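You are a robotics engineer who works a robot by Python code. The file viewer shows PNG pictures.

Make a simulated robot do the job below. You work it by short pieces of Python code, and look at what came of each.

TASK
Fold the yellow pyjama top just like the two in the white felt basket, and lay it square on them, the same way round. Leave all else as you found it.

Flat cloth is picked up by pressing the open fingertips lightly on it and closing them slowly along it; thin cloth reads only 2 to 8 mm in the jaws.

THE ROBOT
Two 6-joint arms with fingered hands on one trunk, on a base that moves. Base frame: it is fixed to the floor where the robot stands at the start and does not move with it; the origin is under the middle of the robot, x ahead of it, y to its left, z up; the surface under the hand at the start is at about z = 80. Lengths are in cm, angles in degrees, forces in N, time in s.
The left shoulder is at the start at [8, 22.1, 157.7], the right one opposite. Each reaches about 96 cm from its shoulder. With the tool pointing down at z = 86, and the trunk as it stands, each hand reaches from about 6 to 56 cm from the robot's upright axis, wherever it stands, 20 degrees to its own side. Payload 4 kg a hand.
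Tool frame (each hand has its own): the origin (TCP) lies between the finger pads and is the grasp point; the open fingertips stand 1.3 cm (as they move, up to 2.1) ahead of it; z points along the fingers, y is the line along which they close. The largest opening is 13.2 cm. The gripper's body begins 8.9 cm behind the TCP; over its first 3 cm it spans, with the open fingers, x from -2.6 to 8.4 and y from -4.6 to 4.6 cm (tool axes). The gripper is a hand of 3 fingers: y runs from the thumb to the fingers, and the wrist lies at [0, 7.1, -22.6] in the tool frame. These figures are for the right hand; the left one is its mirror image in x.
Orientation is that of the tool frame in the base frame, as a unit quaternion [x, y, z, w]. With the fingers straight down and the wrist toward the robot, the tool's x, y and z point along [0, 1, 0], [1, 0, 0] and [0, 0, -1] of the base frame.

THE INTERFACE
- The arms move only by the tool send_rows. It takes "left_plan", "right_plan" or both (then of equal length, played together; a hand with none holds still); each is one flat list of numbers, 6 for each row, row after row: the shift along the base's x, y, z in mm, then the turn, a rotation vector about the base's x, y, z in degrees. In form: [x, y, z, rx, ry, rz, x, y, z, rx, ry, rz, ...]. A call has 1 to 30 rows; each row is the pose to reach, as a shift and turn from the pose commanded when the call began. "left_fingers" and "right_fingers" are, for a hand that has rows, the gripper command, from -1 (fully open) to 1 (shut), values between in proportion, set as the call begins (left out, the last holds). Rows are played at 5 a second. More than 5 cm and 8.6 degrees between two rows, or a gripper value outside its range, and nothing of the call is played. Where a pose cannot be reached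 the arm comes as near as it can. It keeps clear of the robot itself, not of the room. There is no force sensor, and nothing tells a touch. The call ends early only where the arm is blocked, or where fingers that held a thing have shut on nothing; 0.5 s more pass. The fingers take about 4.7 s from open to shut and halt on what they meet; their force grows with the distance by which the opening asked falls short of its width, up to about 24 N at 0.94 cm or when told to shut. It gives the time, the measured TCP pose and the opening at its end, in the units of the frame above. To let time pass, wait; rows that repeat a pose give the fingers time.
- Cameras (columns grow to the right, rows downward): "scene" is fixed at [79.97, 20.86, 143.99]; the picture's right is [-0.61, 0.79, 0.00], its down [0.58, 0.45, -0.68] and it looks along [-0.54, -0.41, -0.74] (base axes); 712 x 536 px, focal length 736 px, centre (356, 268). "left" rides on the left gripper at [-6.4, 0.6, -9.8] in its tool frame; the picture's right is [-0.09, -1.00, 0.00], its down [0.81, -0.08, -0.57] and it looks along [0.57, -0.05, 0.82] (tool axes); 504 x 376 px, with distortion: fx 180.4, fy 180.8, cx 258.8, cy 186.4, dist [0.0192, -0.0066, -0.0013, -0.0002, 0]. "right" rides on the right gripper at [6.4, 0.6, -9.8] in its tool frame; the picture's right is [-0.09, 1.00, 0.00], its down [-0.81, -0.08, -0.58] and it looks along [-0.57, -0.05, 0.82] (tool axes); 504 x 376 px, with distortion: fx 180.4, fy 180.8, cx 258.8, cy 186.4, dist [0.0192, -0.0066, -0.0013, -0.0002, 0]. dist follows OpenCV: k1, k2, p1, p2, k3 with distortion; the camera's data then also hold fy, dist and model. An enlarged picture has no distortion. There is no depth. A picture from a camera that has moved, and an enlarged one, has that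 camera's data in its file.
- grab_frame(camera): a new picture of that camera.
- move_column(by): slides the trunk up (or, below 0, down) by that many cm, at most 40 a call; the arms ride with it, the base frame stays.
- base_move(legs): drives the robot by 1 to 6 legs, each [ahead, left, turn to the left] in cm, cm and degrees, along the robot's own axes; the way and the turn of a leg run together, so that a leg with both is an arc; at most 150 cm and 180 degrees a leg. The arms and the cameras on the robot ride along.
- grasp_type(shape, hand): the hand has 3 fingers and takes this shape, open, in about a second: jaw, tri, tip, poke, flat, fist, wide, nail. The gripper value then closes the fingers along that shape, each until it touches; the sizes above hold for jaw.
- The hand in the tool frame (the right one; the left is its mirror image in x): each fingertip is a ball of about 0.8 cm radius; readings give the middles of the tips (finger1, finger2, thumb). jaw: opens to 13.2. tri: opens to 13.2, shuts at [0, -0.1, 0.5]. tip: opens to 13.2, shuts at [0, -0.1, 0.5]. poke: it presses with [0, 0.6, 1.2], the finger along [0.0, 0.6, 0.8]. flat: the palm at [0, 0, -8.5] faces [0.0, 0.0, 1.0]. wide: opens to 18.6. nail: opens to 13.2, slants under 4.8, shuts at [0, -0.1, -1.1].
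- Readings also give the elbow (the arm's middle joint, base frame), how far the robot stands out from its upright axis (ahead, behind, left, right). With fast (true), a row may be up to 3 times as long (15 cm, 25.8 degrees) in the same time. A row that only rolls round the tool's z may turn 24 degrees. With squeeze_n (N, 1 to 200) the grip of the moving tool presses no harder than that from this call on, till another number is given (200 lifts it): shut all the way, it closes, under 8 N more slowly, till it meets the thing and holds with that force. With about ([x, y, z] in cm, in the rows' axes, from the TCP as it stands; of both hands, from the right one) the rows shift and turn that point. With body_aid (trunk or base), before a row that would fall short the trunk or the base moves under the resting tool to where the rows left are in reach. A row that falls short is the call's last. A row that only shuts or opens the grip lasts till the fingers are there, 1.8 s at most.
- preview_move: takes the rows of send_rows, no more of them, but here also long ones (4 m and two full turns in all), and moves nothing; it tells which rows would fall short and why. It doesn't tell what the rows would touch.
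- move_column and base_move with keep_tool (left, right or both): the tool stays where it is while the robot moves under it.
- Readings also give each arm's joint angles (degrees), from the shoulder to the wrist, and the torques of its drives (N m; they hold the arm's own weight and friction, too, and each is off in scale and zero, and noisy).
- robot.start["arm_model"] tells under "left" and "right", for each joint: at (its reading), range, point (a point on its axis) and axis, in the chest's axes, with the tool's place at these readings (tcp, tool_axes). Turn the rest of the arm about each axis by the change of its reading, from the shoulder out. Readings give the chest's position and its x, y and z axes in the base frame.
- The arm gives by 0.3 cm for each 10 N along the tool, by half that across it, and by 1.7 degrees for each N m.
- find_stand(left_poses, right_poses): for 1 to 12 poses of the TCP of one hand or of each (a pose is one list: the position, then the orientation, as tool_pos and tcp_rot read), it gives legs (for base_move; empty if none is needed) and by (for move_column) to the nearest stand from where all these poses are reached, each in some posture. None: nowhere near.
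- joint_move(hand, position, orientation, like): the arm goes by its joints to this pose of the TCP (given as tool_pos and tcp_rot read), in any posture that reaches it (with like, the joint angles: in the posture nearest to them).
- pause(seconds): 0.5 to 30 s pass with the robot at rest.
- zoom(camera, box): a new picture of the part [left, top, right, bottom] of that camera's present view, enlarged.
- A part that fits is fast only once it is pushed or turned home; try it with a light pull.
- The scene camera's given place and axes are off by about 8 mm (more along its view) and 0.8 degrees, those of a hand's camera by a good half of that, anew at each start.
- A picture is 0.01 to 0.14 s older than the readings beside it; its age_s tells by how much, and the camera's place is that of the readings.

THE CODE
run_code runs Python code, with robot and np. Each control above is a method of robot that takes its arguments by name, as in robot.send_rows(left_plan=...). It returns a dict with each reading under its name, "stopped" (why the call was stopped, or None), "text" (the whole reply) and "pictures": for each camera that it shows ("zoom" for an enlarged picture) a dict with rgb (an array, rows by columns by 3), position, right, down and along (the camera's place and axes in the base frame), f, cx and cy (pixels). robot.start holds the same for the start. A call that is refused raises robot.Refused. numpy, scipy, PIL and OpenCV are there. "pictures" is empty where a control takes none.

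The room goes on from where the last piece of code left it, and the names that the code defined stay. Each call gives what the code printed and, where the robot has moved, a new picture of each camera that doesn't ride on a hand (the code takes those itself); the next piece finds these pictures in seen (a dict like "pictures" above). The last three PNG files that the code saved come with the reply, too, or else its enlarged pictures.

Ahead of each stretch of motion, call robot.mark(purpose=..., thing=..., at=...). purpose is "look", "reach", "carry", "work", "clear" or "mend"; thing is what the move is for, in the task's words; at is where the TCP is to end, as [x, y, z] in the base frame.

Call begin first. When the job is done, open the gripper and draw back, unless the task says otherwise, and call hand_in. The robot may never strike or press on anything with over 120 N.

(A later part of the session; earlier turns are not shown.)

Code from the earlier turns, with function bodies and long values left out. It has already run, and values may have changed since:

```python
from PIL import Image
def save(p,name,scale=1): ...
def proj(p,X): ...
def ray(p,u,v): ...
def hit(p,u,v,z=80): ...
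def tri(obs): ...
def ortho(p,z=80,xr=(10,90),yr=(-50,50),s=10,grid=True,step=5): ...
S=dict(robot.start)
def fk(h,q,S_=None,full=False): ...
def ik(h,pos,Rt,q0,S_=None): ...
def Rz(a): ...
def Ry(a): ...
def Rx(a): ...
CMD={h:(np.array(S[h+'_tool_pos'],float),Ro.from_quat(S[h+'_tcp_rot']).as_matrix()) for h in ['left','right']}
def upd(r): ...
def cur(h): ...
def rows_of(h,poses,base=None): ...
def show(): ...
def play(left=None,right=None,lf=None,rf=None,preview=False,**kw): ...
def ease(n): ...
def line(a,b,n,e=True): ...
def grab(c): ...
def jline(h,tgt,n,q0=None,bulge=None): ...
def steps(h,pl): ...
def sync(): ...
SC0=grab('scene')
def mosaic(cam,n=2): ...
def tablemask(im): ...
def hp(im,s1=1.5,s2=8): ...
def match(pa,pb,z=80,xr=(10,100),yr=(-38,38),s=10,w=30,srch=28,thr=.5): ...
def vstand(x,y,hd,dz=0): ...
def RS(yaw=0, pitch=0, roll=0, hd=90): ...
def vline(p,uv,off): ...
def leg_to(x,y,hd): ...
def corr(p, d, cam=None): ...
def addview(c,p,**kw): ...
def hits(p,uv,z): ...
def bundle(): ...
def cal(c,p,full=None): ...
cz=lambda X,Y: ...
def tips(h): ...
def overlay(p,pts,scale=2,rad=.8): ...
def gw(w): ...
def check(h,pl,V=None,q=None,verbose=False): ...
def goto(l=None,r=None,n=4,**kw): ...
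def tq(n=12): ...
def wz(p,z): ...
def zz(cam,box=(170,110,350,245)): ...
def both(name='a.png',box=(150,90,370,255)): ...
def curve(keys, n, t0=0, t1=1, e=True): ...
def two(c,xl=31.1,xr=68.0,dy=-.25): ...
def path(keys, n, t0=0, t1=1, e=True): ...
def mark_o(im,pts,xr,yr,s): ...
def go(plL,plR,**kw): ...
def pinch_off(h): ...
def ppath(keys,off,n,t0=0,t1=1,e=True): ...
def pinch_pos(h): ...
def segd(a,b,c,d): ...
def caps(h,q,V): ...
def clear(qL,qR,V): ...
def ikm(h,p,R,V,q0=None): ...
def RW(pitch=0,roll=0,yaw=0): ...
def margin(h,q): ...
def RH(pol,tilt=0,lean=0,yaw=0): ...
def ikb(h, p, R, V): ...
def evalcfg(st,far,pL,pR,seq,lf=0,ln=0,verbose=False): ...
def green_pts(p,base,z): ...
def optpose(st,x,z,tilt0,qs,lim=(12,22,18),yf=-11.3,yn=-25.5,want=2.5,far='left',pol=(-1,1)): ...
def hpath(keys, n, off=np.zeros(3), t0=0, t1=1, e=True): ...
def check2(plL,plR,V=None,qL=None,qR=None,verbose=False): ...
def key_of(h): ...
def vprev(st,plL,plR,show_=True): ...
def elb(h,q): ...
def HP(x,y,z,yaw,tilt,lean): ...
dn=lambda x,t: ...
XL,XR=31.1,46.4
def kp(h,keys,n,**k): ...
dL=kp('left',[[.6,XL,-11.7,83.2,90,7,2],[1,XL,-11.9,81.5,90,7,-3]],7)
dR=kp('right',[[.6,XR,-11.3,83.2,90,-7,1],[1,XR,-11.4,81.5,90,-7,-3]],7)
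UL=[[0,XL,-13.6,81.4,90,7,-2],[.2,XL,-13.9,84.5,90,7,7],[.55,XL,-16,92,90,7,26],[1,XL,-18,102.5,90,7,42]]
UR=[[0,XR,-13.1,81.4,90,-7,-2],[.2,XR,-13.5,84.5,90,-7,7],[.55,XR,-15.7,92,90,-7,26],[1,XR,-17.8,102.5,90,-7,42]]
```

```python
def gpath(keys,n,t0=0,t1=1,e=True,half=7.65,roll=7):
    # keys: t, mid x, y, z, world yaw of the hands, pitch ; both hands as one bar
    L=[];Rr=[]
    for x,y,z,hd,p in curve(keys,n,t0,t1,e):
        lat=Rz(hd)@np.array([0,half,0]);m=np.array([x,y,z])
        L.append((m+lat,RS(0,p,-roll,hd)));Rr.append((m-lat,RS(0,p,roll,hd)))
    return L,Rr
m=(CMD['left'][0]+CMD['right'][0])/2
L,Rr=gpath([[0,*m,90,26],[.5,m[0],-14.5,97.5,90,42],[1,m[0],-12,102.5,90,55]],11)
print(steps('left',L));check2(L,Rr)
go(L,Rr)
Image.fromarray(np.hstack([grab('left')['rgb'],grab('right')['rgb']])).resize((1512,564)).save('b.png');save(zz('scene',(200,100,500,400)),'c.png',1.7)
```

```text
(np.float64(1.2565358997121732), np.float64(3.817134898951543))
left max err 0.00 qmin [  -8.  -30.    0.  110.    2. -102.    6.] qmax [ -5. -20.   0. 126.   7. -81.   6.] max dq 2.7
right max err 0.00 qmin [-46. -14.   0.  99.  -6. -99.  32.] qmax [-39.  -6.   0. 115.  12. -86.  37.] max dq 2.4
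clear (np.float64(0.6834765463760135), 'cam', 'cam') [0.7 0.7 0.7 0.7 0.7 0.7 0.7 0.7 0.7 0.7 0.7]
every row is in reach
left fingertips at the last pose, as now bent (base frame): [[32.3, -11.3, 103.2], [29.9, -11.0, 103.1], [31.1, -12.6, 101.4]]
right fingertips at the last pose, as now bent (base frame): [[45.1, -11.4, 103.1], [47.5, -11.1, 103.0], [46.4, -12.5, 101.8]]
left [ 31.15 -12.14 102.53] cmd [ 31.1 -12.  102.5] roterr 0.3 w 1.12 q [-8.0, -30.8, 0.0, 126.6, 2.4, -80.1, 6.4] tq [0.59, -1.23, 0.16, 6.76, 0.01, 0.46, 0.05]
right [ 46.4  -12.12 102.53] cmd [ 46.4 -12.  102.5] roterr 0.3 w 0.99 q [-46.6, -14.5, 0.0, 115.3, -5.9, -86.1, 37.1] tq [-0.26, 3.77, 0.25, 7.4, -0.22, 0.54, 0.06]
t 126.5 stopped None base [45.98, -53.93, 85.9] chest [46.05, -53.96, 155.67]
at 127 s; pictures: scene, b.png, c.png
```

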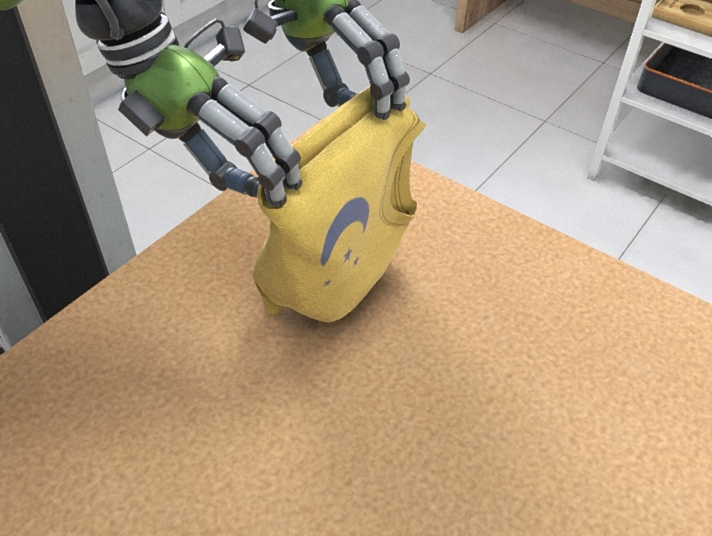

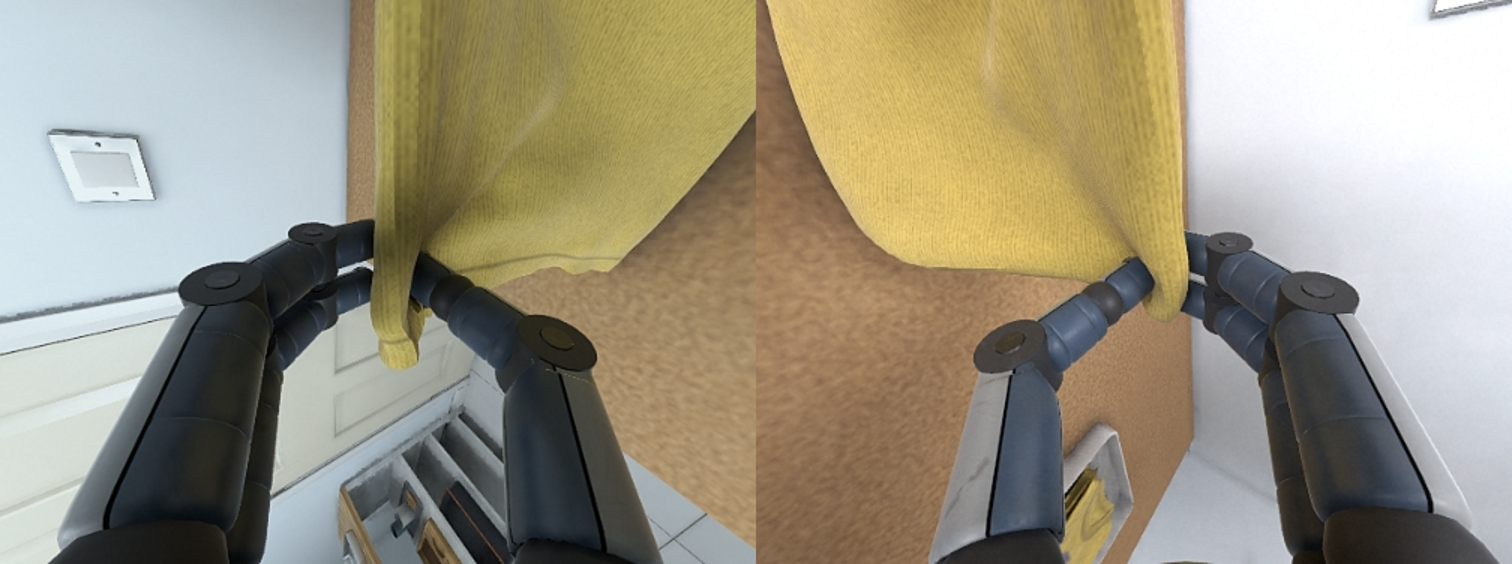

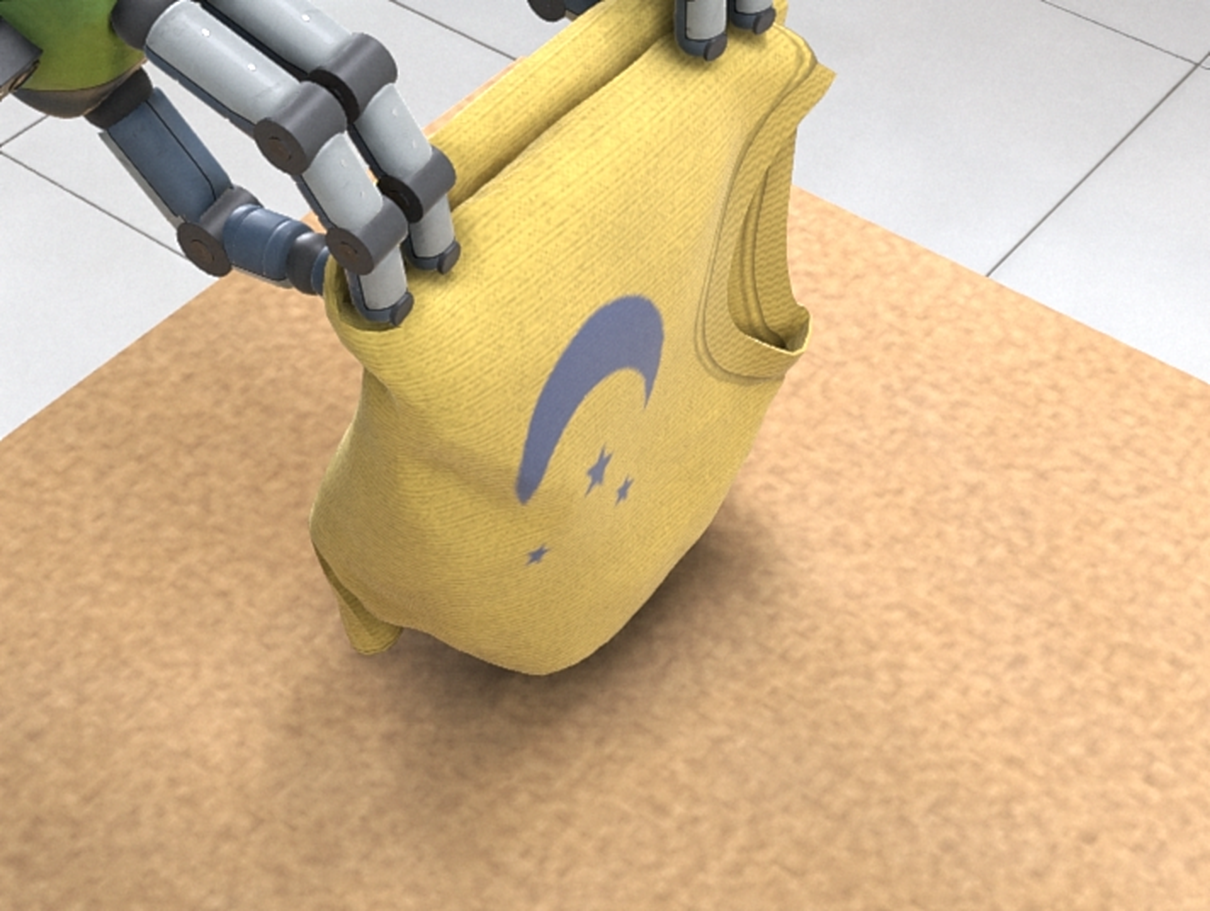

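```python
save(zz('scene',(235,240,375,345)),'a.png',1.7)
a=zz('left',(250,40,504,230));b=zz('right',(0,30,254,220))
Image.fromarray(np.hstack([a['rgb'],b['rgb']])).resize((1764,658),Image.LANCZOS).save('b.png')
sc=cal('scene',SC0)
for n,uv in [('bit',(272,316)),('front low',(333,322)),('fold low',(254,278)),('far shoulder',(395,258)),('collar low',(417,206))]:
    o,d=ray(sc,*uv);print(n,[ (o+d*(z-o[2])/d[2]).round(1) for z in (82,85,88,91)])
```

```text
bit [array([ 45.3, -15.5,  82. ]), array([ 47. , -13.8,  85. ]), array([ 48.7, -12. ,  88. ]), array([ 50.4, -10.2,  91. ])]
front low [array([41.9, -9.8, 82. ]), array([43.8, -8.3, 85. ]), array([45.6, -6.8, 88. ]), array([47.5, -5.3, 91. ])]
fold low [array([ 42.4, -20.9,  82. ]), array([ 44.3, -18.8,  85. ]), array([ 46.1, -16.8,  88. ]), array([ 47.9, -14.7,  91. ])]
far shoulder [array([ 29.9, -10.1,  82. ]), array([32.4, -8.5, 85. ]), array([34.8, -7. , 88. ]), array([37.2, -5.5, 91. ])]
collar low [array([ 20.8, -13.1,  82. ]), array([ 23.7, -11.4,  85. ]), array([26.6, -9.8, 88. ]), array([29.5, -8.1, 91. ])]
at 127 s; pictures: a.png, b.png
```

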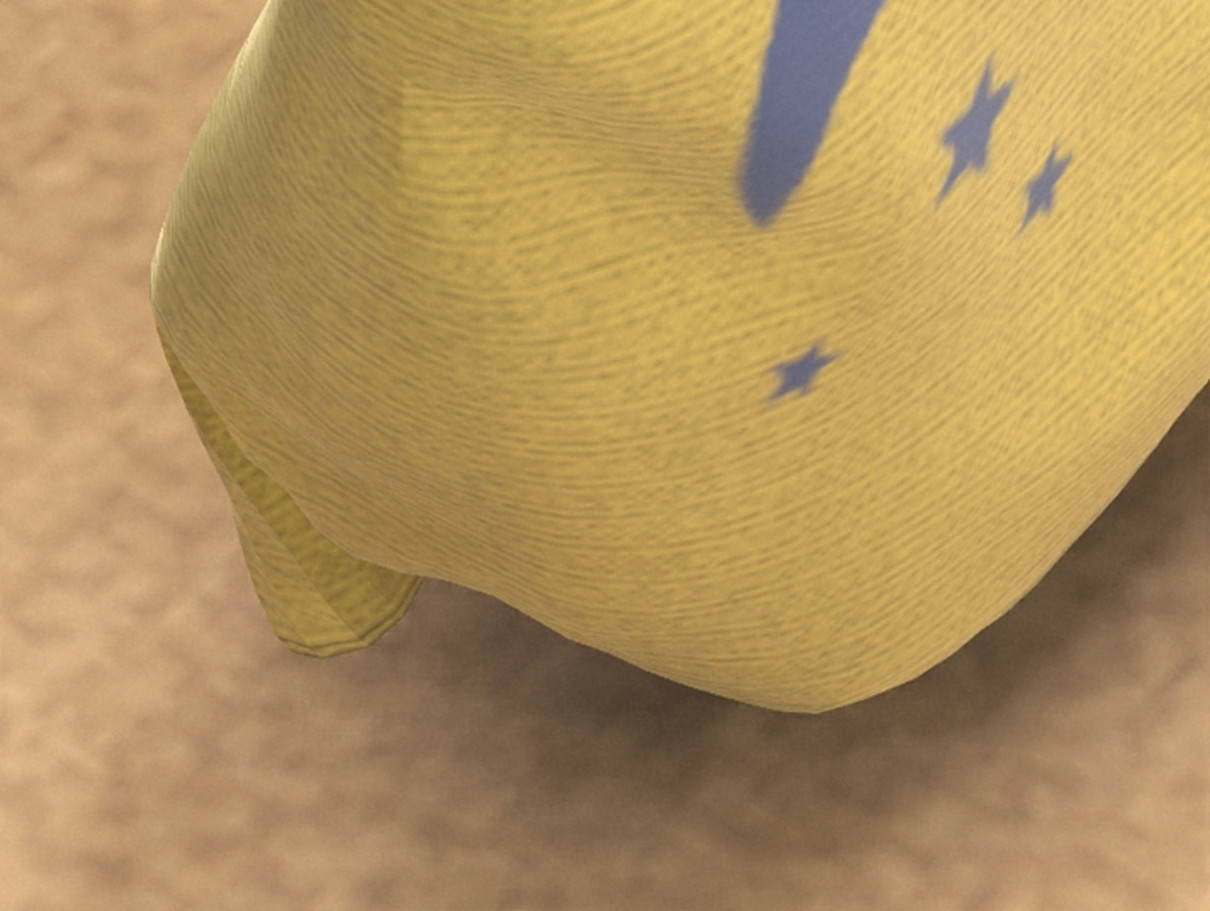

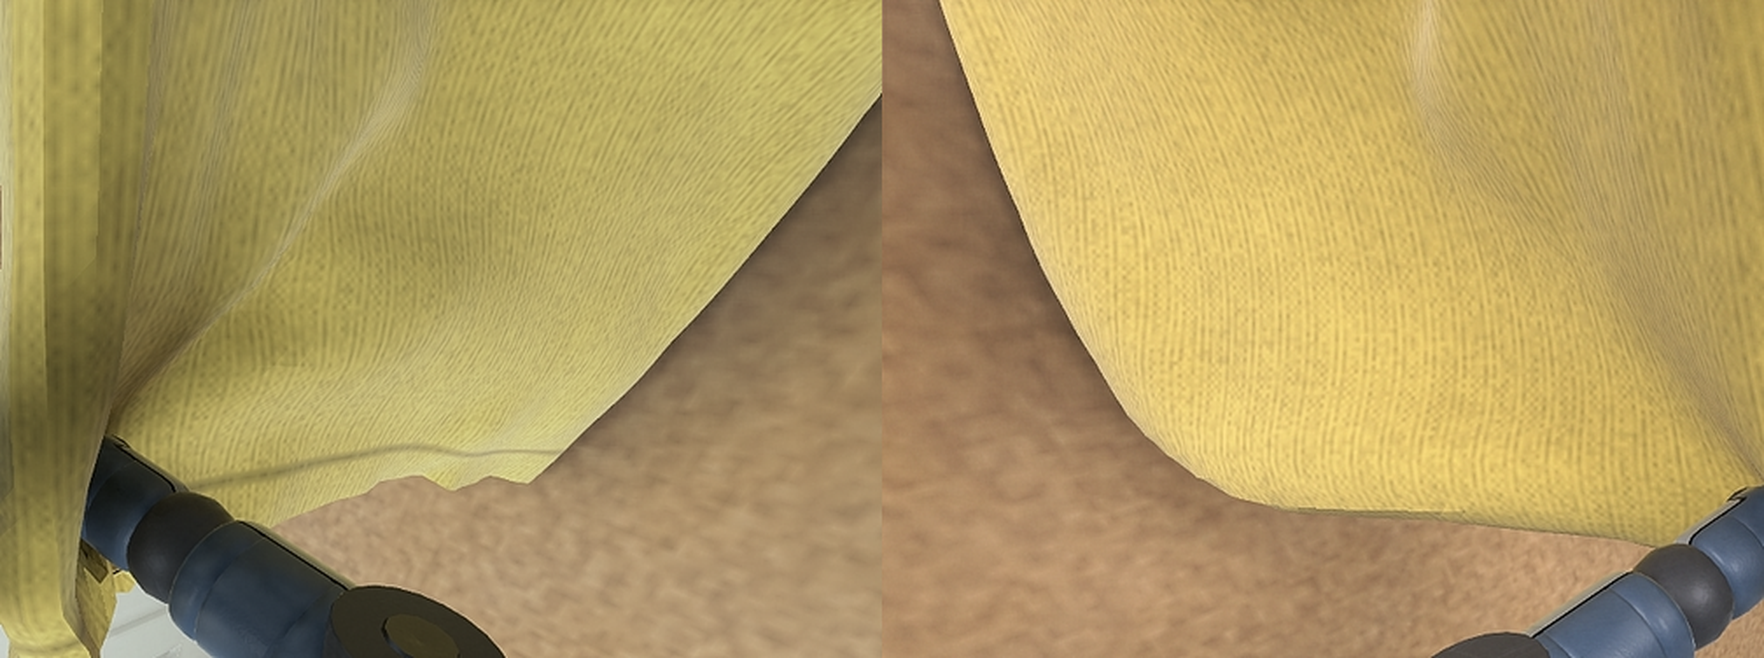

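```python
import datetime;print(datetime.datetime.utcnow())
m=(CMD['left'][0]+CMD['right'][0])/2
L,Rr=gpath([[0,*m,90,55],[.5,m[0]+2.5,-15,108.5,90,52],[1,m[0]+5,-21,112.5,90,48]],12)
check2(L,Rr)
robot.mark(purpose='mend',thing='yellow pyjama top',at=[51.4,-21,112.5])
go(L,Rr)
Image.fromarray(np.hstack([grab('left')['rgb'],grab('right')['rgb']])).resize((1512,564)).save('b.png');save(zz('scene',(100,40,420,340)),'c.png',1.7)
```

```text
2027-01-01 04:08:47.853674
left max err 0.40 qmin [ -33.  -34.    0.  127.   -1. -104.    7.] qmax [ -9. -30.   0. 147.   2. -82.  32.] max dq 2.8
right max err 0.00 qmin [ -48.  -23.    0.  116.   -5. -109.   35.] qmax [-45. -14.   0. 141.  -1. -88.  38.] max dq 2.7
clear (np.float64(0.5209598597428418), 'cam', 'cam') [0.7 0.7 0.7 0.7 0.7 0.7 0.7 0.7 0.7 0.7 0.7 0.5]
left hand would fall short: row 11, 12 (row 11: joint 3 at its end (1 is at the shoulder); short by 0.5 cm and 0.0 degrees; no clear posture reaches the last pose from here; it does with the base 7.1 cm ahead and 7.1 to the left; it does with the tool turned by [11.0, 6.0, 9.0] degrees about the base axes; with body_aid the robot looks for a place from which the rows are in reach)
left fingertips at the last pose, as now bent (base frame): [[37.3, -20.2, 113.1], [34.9, -20.0, 113.0], [36.1, -21.7, 111.6]]
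right fingertips at the last pose, as now bent (base frame): [[50.1, -20.3, 113.0], [52.5, -20.1, 112.9], [51.4, -21.6, 111.8]]
Traceback (most recent call last):
  File "code67", line 7, in <module>
    go(L,Rr)
    ~~^^^^^^
  File "code34", line 14, in go
    if 'every row' not in r['text']: raise Exception('not in reach')
                                     ^^^^^^^^^^^^^^^^^^^^^^^^^^^^^^^
Exception: not in reach
at 127 s; pictures: scene
```

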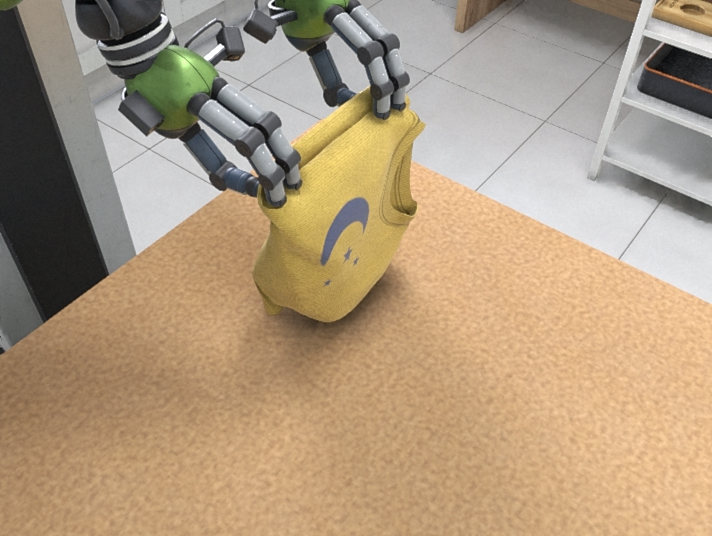

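```python
L,Rr=gpath([[0,*m,90,55],[.5,m[0]+2.5,-14,107.5,90,56],[1,m[0]+5,-17.5,111,90,58]],11)
check2(L,Rr)
robot.mark(purpose='mend',thing='yellow pyjama top',at=[51.4,-17.5,111])
go(L,Rr)
Image.fromarray(np.hstack([grab('left')['rgb'],grab('right')['rgb']])).resize((1512,564)).save('b.png');save(zz('scene',(130,60,450,360)),'c.png',1.7)
```

```text
left max err 0.00 qmin [-32. -36.   0. 127.  -6. -88.   7.] qmax [ -9. -30.   0. 142.   2. -81.  30.] max dq 2.9
right max err 0.00 qmin [-48. -25.   0. 116.  -8. -94.  35.] qmax [-45. -14.   0. 136.  -6. -87.  37.] max dq 2.4
clear (np.float64(0.6834765523940183), 'cam', 'cam') [0.7 0.7 0.7 0.7 0.7 0.7 0.7 0.7 0.7 0.7 0.7]
every row is in reach
left fingertips at the last pose, as now bent (base frame): [[37.3, -16.9, 111.7], [34.9, -16.5, 111.7], [36.1, -18.0, 110.0]]
right fingertips at the last pose, as now bent (base frame): [[50.1, -16.9, 111.7], [52.5, -16.7, 111.5], [51.4, -18.0, 110.2]]
left [ 36.11 -17.65 111.02] cmd [ 36.1 -17.5 111. ] roterr 0.4 w 1.12 q [-33.0, -36.8, 0.0, 142.3, -6.0, -87.7, 30.8] tq [0.73, -2.2, 0.08, 6.29, -0.28, 0.37, 0.07]
right [ 51.47 -17.64 111.09] cmd [ 51.4 -17.5 111. ] roterr 0.2 w 0.99 q [-48.7, -25.4, 0.0, 136.5, -8.8, -94.6, 37.7] tq [-0.04, 0.91, 0.13, 6.96, -0.23, 0.49, 0.03]
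t 130.9 stopped None base [45.98, -53.93, 85.9] chest [46.06, -54.01, 155.67]
at 131 s; pictures: scene, b.png, c.png
```

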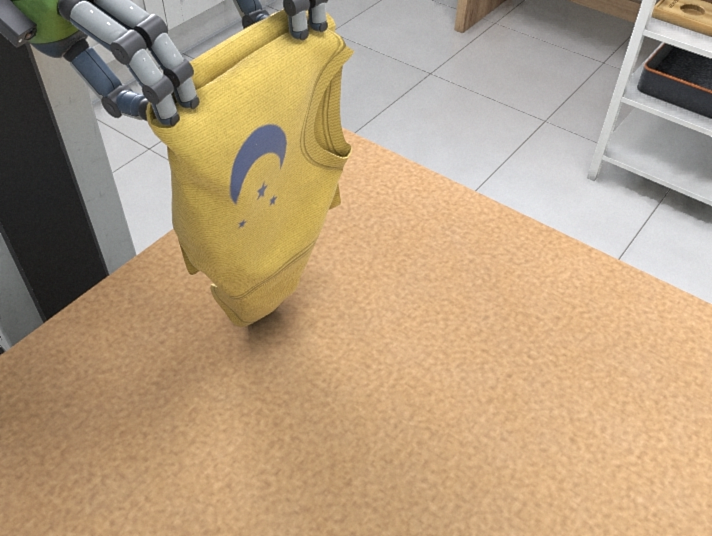

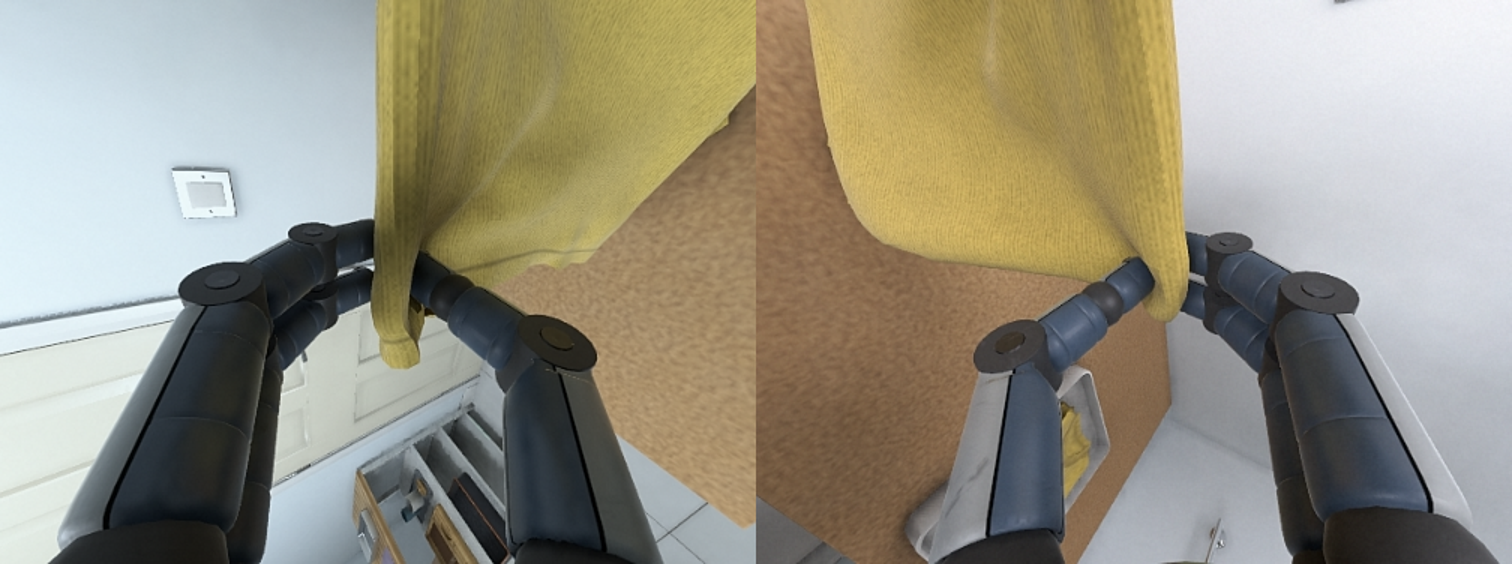

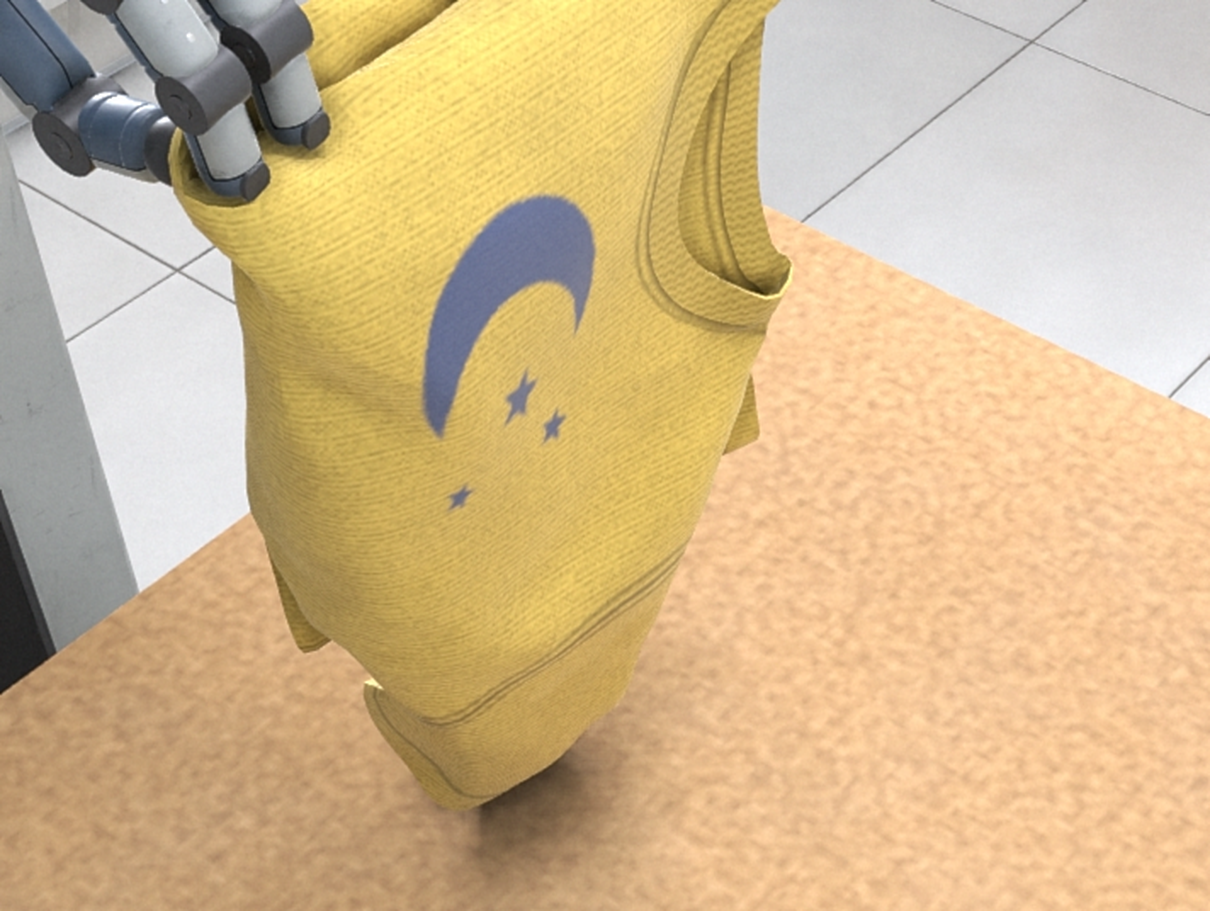

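```python
bx,by_,bh=S['robot x, y, heading']
for dz in (-2,1):
    V=vstand(bx,by_,bh,dz)
    for y in (-24,-27,-30):
        for pt in (35,42,50):
            L,Rr=gpath([[0,43.7,y,112.5,90,pt],[1,43.7,y,112.5,90,pt]],1)
            qL,eL=ik('left',*L[0],S['left_joint angles'],V);qR,eR=ik('right',*Rr[0],S['right_joint angles'],V)
            print(dz,y,pt,qL.round(),round(eL,1),qR.round(),round(eR,1))
sc=cal('scene',SC0)
for n,uv in [('sleeve bottom',(246,325)),('sleeve low corner',(211,287)),('shadow',(256,326))]:
    o,d=ray(sc,*uv);print(n,[ (o+d*(z-o[2])/d[2]).round(1) for z in (80.3,82,85,88)])
save(zz('scene',(190,250,330,355)),'c.png',1.5)
```

```text
-2 -24 35 [ -31.  -32.    0.  147.    7. -115.   35.] 2.0 [ -47.  -24.    0.  144.    8. -115.   42.] 1.8
-2 -24 42 [ -38.  -34.    0.  147.    2. -110.   39.] 2.0 [ -51.  -24.    0.  144.    3. -115.   43.] 0.1
-2 -24 50 [-49. -41.   0. 147.  -6. -96.  47.] 1.6 [ -57.  -28.    0.  144.   -5. -106.   47.] 0.0
-2 -27 35 [ -40.  -33.    0.  147.    7. -115.   43.] 2.9 [ -52.  -27.    0.  146.    8. -115.   48.] 1.3
-2 -27 42 [ -51.  -38.    0.  147.   -1. -106.   52.] 3.0 [ -58.  -27.    0.  146.    2. -114.   50.] 0.0
-2 -27 50 [-65. -44.   0. 147. -10. -95.  63.] 2.1 [ -66.  -31.    0.  146.   -6. -105.   55.] 0.0
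-2 -30 35 [ -52.  -35.    0.  147.    6. -115.   56.] 3.9 [ -60.  -29.    0.  147.    7. -115.   55.] 1.0
-2 -30 42 [ -68.  -41.    0.  147.   -4. -103.   69.] 3.5 [ -67.  -30.    0.  147.    0. -112.   59.] 0.5
-2 -30 50 [-84. -45.   0. 147. -13. -97.  82.] 2.3 [ -76.  -34.    0.  147.   -8. -105.   64.] 0.0
1 -24 35 [ -30.  -33.    0.  146.    8. -114.   33.] 0.0 [ -46.  -23.    0.  139.    8. -115.   41.] 0.6
1 -24 42 [ -36.  -38.    0.  146.    3. -104.   36.] 0.0 [ -51.  -26.    0.  140.    3. -109.   43.] 0.0
1 -24 50 [-45. -43.   0. 145.  -4. -92.  44.] 0.0 [ -57.  -30.    0.  140.   -5. -100.   47.] 0.0
1 -27 35 [ -37.  -37.    0.  147.    8. -110.   40.] 0.5 [ -52.  -26.    0.  142.    8. -115.   47.] 0.1
1 -27 42 [ -46.  -42.    0.  147.    2. -100.   46.] 0.5 [ -58.  -29.    0.  142.    2. -107.   50.] 0.0
1 -27 50 [-58. -46.   0. 146.  -6. -91.  57.] 0.0 [-66. -33.   0. 141.  -6. -99.  55.] 0.0
1 -30 35 [ -48.  -41.    0.  147.    7. -106.   51.] 1.4 [ -59.  -29.    0.  144.    8. -113.   54.] 0.0
1 -30 42 [-61. -45.   0. 147.  -1. -97.  61.] 1.1 [ -66.  -32.    0.  144.    1. -106.   58.] 0.0
1 -30 50 [-76. -48.   0. 147.  -9. -92.  74.] 0.0 [-76. -35.   0. 142.  -8. -99.  65.] 0.0
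sleeve bottom [array([ 47.1, -18. ,  80.3]), array([ 48. , -16.9,  82. ]), array([ 49.5, -15.1,  85. ]), array([ 51.1, -13.2,  88. ])]
sleeve low corner [array([ 45.5, -25. ,  80.3]), array([ 46.4, -23.7,  82. ]), array([ 48.1, -21.6,  85. ]), array([ 49.7, -19.4,  88. ])]
shadow [array([ 46.5, -17. ,  80.3]), array([ 47.4, -16. ,  82. ]), array([ 49. , -14.2,  85. ]), array([ 50.6, -12.3,  88. ])]
at 131 s; pictures: c.png
```

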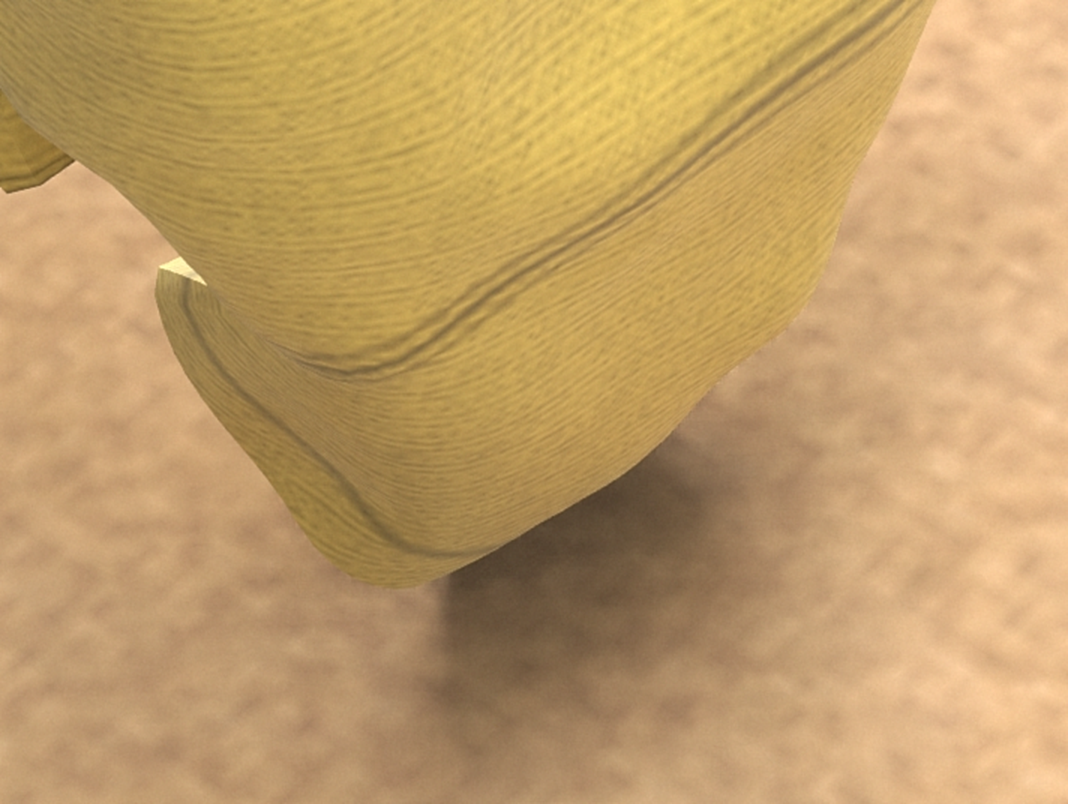

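```python
robot.mark(purpose='mend',thing='yellow pyjama top',at=[51.4,3,82])
r=robot.move_column(by=3);upd(r);sync();show()
m=(CMD['left'][0]+CMD['right'][0])/2
L,Rr=gpath([[0,*m,90,58],[.5,m[0],-23,113.6,90,52],[1,m[0],-27,112.6,90,50]],9)
L2,R2=gpath([[0,m[0],-27,112.6,90,50],[.25,m[0],-21,107.8,90,42],[.6,m[0],-12.5,99,90,29],[1,m[0],-5,90.5,90,17]],19)
check2(L+L2,Rr+R2)
go(L+L2,Rr+R2)
Image.fromarray(np.hstack([grab('left')['rgb'],grab('right')['rgb']])).resize((1512,564)).save('b.png')
```

```text
left [ 36.12 -17.56 113.92] cmd [ 36.12 -17.56 113.92] roterr 0.0 w 1.12 q [-32.7, -36.7, 0.0, 142.1, -6.0, -87.7, 30.6] tq [0.42, -2.75, 0.13, 6.8, -0.37, 0.27, 0.1]
right [ 51.49 -17.66 113.98] cmd [ 51.49 -17.66 113.98] roterr 0.0 w 0.99 q [-48.7, -25.4, 0.0, 136.4, -8.8, -94.5, 37.7] tq [0.05, 0.27, -0.17, 7.62, -0.26, 0.34, 0.06]
t 131.9 stopped None base [45.98, -53.93, 85.9] chest [46.07, -54.03, 158.63]
left max err 0.00 qmin [ -55.  -45.    0.   77.   -6. -107.   10.] qmax [ -9.   6.   0. 146.  10. -90.  53.] max dq 5.3
right max err 0.00 qmin [ -64.  -33.    0.   68.   -8. -106.   15.] qmax [-22.  13.   0. 141.  13. -96.  54.] max dq 5.4
clear (np.float64(0.6834766933187684), 'cam', 'cam') [0.7 0.7 0.7 0.7 0.7 0.7 0.7 0.7 0.7 0.7 0.7 0.7 0.7 0.7 0.7 0.7 0.7 0.7 0.7 0.7 0.7 0.7 0.7 0.7 0.7 0.7 0.7 0.7]
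every row is in reach
left fingertips at the last pose, as now bent (base frame): [[37.4, -4.0, 90.6], [35.0, -3.8, 90.4], [36.1, -6.0, 90.1]]
right fingertips at the last pose, as now bent (base frame): [[50.1, -4.0, 90.6], [52.5, -3.9, 90.3], [51.3, -5.8, 90.2]]
left [36.09 -5.01 90.59] cmd [36.16 -5.   90.5 ] roterr 0.4 w 1.12 q [-8.7, 5.0, 0.0, 78.9, 10.3, -105.5, 9.6] tq [0.14, 11.15, -0.05, 5.5, 0.02, -0.3, 0.07]
right [51.42 -4.97 90.62] cmd [51.45 -5.   90.5 ] roterr 0.5 w 0.93 q [-22.5, 12.2, 0.0, 69.7, 12.8, -102.0, 15.2] tq [-0.33, 12.64, 0.0, 5.63, 0.23, -0.1, 0.09]
t 138.4 stopped None base [45.98, -53.93, 85.9] chest [46.07, -53.74, 158.62]
at 139 s; pictures: scene, b.png
```

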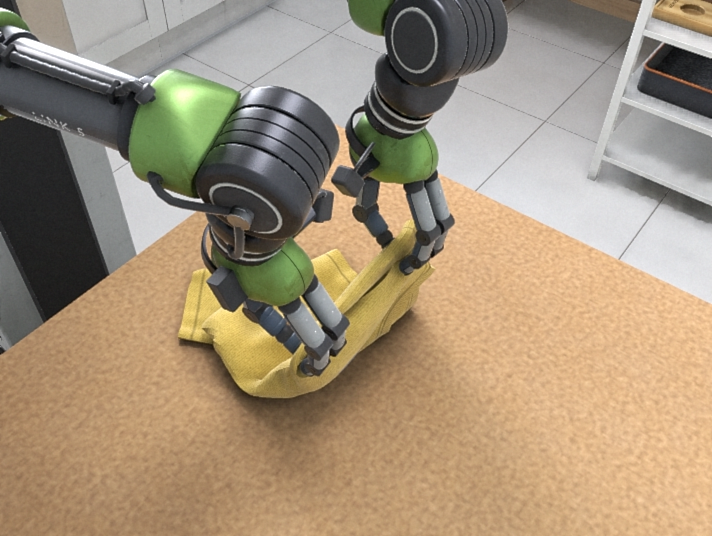

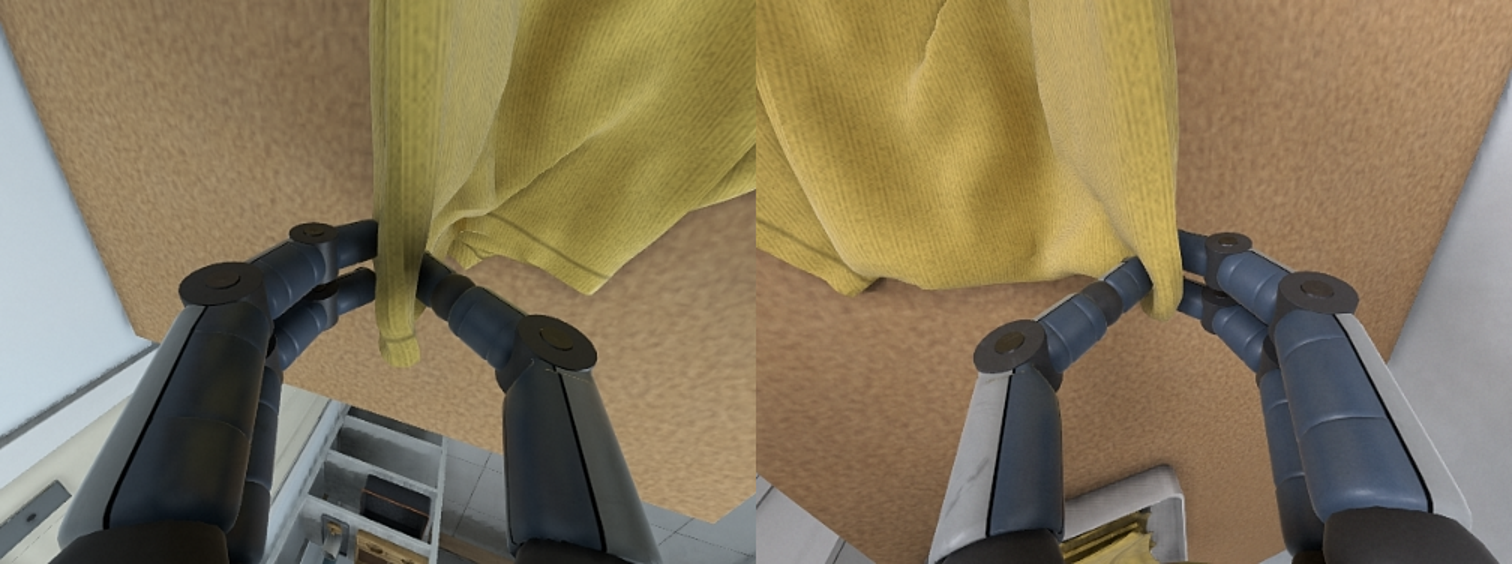

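```python
r=robot.base_move(legs=[leg_to(47.5,-44.5,86)],keep_tool='both');upd(r);sync();show()
m=(CMD['left'][0]+CMD['right'][0])/2
L,Rr=gpath([[0,*m,90,17],[.6,m[0],-1.2,87,90,12],[1,m[0],1,85.5,90,9]],7)
check2(L,Rr);go(L,Rr)
r=robot.move_column(by=-3.2);upd(r);sync();show()
Image.fromarray(np.hstack([grab('left')['rgb'],grab('right')['rgb']])).resize((1512,564)).save('b.png')
sc=cal('scene',grab('scene'));Image.fromarray(ortho(sc,81,(22,62),(-36,12),20)).save('a.png')
```

```text
left [36.19 -4.89 90.53] cmd [36.19 -4.89 90.53] roterr 0.0 w 1.12 q [-9.9, -9.5, 0.0, 94.2, 10.8, -106.1, 11.0] tq [0.27, 5.95, 0.11, 5.77, 0.07, -0.35, 0.08]
right [51.47 -4.87 90.56] cmd [51.47 -4.87 90.56] roterr 0.0 w 0.93 q [-29.2, -1.0, 0.0, 85.6, 15.2, -103.1, 22.6] tq [0.49, 7.32, 0.17, 6.83, 0.26, -0.15, 0.0]
t 142.4 stopped None base [47.08, -45.0, 86.1] chest [47.56, -44.33, 158.62]
left max err 0.00 qmin [  -9.   -7.    0.   66.   11. -106.    7.] qmax [  -7.    8.    0.   91.   11. -103.   11.] max dq 4.9
right max err 0.00 qmin [ -29.    1.    0.   53.   15. -103.   16.] qmax [-24.  17.   0.  82.  16. -98.  22.] max dq 5.7
clear (np.float64(0.6834766936137573), 'cam', 'cam') [0.7 0.7 0.7 0.7 0.7 0.7 0.7]
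every row is in reach
left fingertips at the last pose, as now bent (base frame): [[37.4, 2.0, 85.4], [35.0, 2.0, 85.2], [36.2, -0.2, 85.1]]
right fingertips at the last pose, as now bent (base frame): [[50.2, 1.9, 85.4], [52.6, 1.9, 85.1], [51.4, 0.0, 85.2]]
left [36.14  0.95 85.51] cmd [36.18  1.   85.5 ] roterr 0.1 w 1.12 q [-6.7, 6.6, 0.0, 67.7, 11.0, -103.7, 7.4] tq [-0.13, 11.23, 0.15, 5.03, 0.13, -0.35, 0.09]
right [51.47  0.97 85.5 ] cmd [51.48  1.   85.5 ] roterr 0.3 w 0.93 q [-24.6, 16.1, 0.0, 54.8, 15.6, -98.1, 16.2] tq [0.42, 13.29, 0.11, 5.5, 0.19, -0.24, -0.03]
t 144.4 stopped None base [47.08, -45.0, 86.1] chest [47.55, -44.19, 158.62]
left [36.19  1.01 82.39] cmd [36.19  1.01 82.39] roterr 0.0 w 1.12 q [-6.8, 6.7, 0.0, 67.5, 11.1, -103.6, 7.4] tq [0.29, 10.25, -0.01, 4.24, -0.07, -0.43, 0.07]
right [51.46  1.02 82.4 ] cmd [51.46  1.02 82.4 ] roterr 0.0 w 0.9 q [-24.6, 16.2, 0.0, 54.6, 15.5, -98.1, 16.2] tq [-0.26, 11.18, -0.3, 4.31, 0.22, -0.45, 0.02]
t 145.7 stopped None base [47.08, -44.99, 86.1] chest [47.55, -44.3, 155.47]
at 146 s; pictures: scene, b.png, a.png
```

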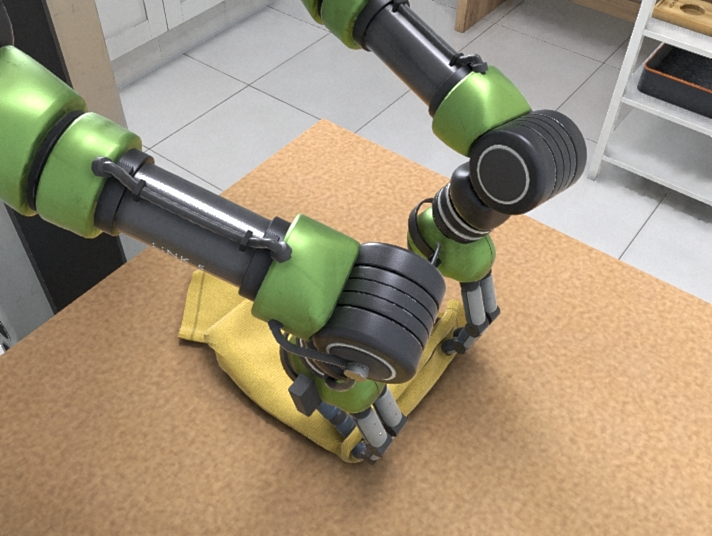

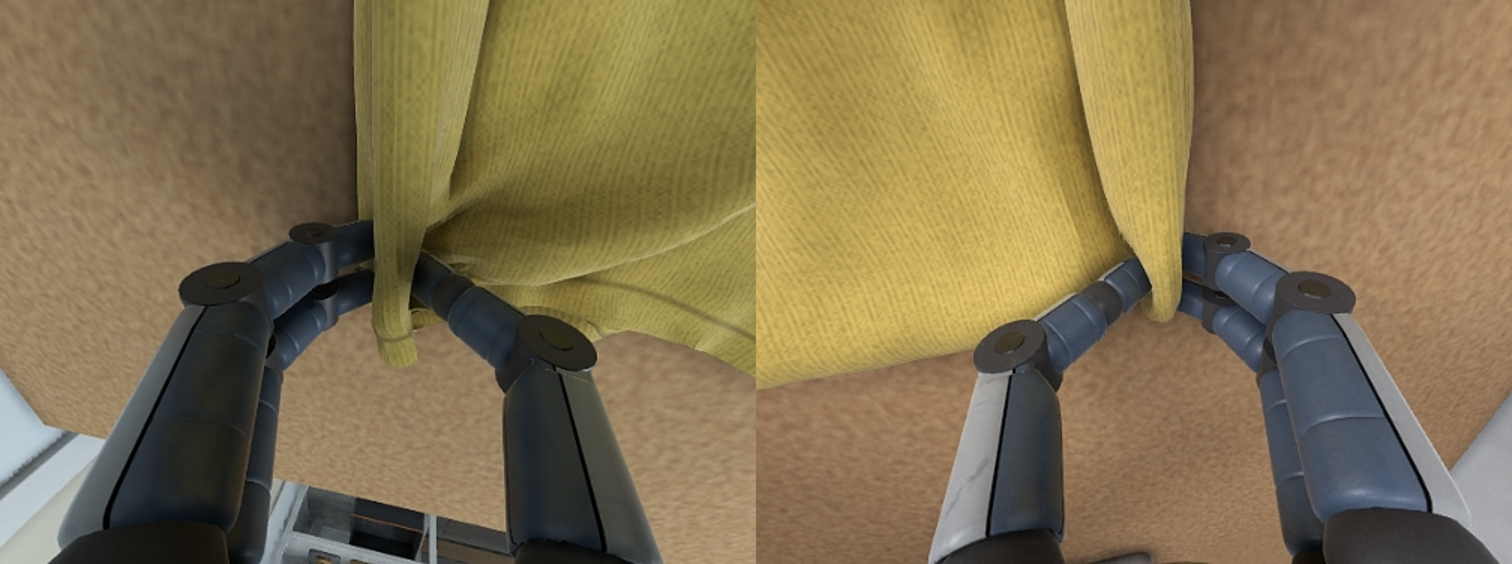

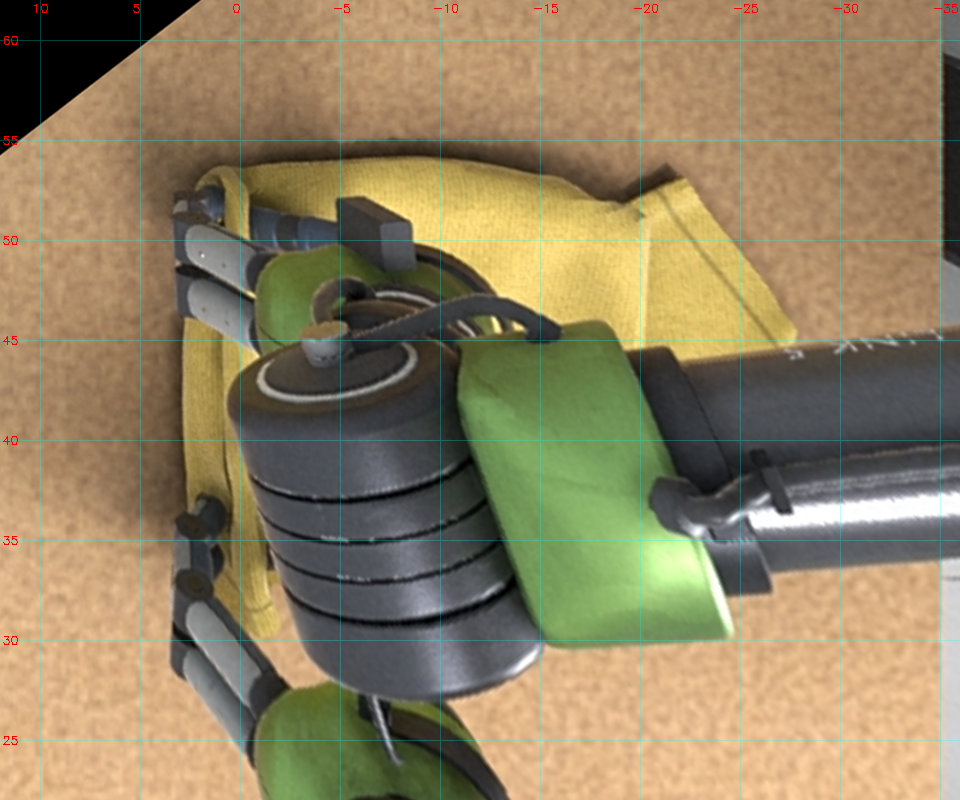

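```python
m=(CMD['left'][0]+CMD['right'][0])/2
L,Rr=gpath([[0,*m,90,9],[1,m[0],3,82.7,90,10]],4)
check2(L,Rr);go(L,Rr)
L,Rr=gpath([[0,m[0],3,82.7,90,10],[.25,m[0],3.6,83.0,90,11],[.75,m[0],8,84.4,90,16],[1,m[0],8.5,87.5,90,18]],13,e=False)
check2(L,Rr)
robot.mark(purpose='mend',thing='yellow pyjama top',at=[51.4,8.5,87.5])
go(L,Rr,lf=gw(3.6),rf=gw(3.6))
Pc=grab('right');Pcl=grab('left')
Image.fromarray(np.hstack([Pcl['rgb'],Pc['rgb']])).resize((1512,564)).save('b.png')
sc=cal('scene',grab('scene'));Image.fromarray(ortho(sc,81,(22,62),(-36,12),20)).save('a.png')
```

```text
left max err 0.00 qmin [  -7.    8.    0.   64.   11. -103.    7.] qmax [  -6.   10.    0.   66.   11. -102.    7.] max dq 0.8
right max err 0.00 qmin [-24.  18.   0.  49.  15. -97.  15.] qmax [-24.  20.   0.  52.  16. -96.  15.] max dq 1.1
clear (np.float64(0.6834765388509663), 'cam', 'cam') [0.7 0.7 0.7 0.7]
every row is in reach
left fingertips at the last pose, as now bent (base frame): [[37.4, 3.9, 82.6], [35.0, 4.0, 82.3], [36.2, 1.8, 82.3]]
right fingertips at the last pose, as now bent (base frame): [[50.2, 3.8, 82.5], [52.6, 3.8, 82.2], [51.4, 2.0, 82.3]]
left [36.16  2.96 82.62] cmd [36.18  3.   82.7 ] roterr 0.4 w 1.02 q [-6.2, 9.3, 0.0, 64.7, 10.8, -102.9, 6.8] tq [-0.02, 12.5, 0.05, 4.95, 0.03, -0.28, 0.09]
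right [51.48  2.92 82.62] cmd [51.48  3.   82.7 ] roterr 0.5 w 0.83 q [-23.7, 19.4, 0.0, 50.4, 15.2, -97.0, 14.9] tq [0.49, 13.92, 0.44, 5.58, 0.08, -0.18, 0.03]
t 147.1 stopped None base [47.08, -45.0, 86.1] chest [47.55, -44.22, 155.46]
left max err 0.00 qmin [  -6.   10.    0.   62.    9. -103.    6.] qmax [ -6.  13.   0.  71.  11. -99.   7.] max dq 3.2
right max err 0.00 qmin [-24.  20.   0.  47.  12. -98.  13.] qmax [-23.  23.   0.  58.  15. -92.  15.] max dq 3.9
clear (np.float64(0.6834765437427404), 'cam', 'cam') [0.7 0.7 0.7 0.7 0.7 0.7 0.7 0.7 0.7 0.7 0.7 0.7 0.7]
every row is in reach
left fingertips at the last pose, as now bent (base frame): [[37.4, 9.3, 87.5], [35.0, 9.5, 87.3], [36.2, 7.4, 86.8]]
right fingertips at the last pose, as now bent (base frame): [[50.2, 9.3, 87.5], [52.6, 9.4, 87.2], [51.4, 7.6, 86.9]]
left [36.18  8.38 87.46] cmd [36.18  8.5  87.5 ] roterr 0.1 w 3.58 q [-5.9, 10.0, 0.0, 72.7, 9.2, -103.4, 6.8] tq [0.28, 12.09, 0.15, 6.01, 0.19, -0.33, 0.02]
right [51.48  8.44 87.41] cmd [51.48  8.5  87.5 ] roterr 0.4 w 3.52 q [-22.7, 19.4, 0.0, 59.5, 12.5, -98.2, 14.9] tq [-0.1, 13.95, 0.27, 6.36, 0.17, -0.17, 0.01]
t 150.3 stopped None base [47.08, -45.0, 86.1] chest [47.54, -44.23, 155.46]
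at 150 s; pictures: scene, b.png, a.png
```

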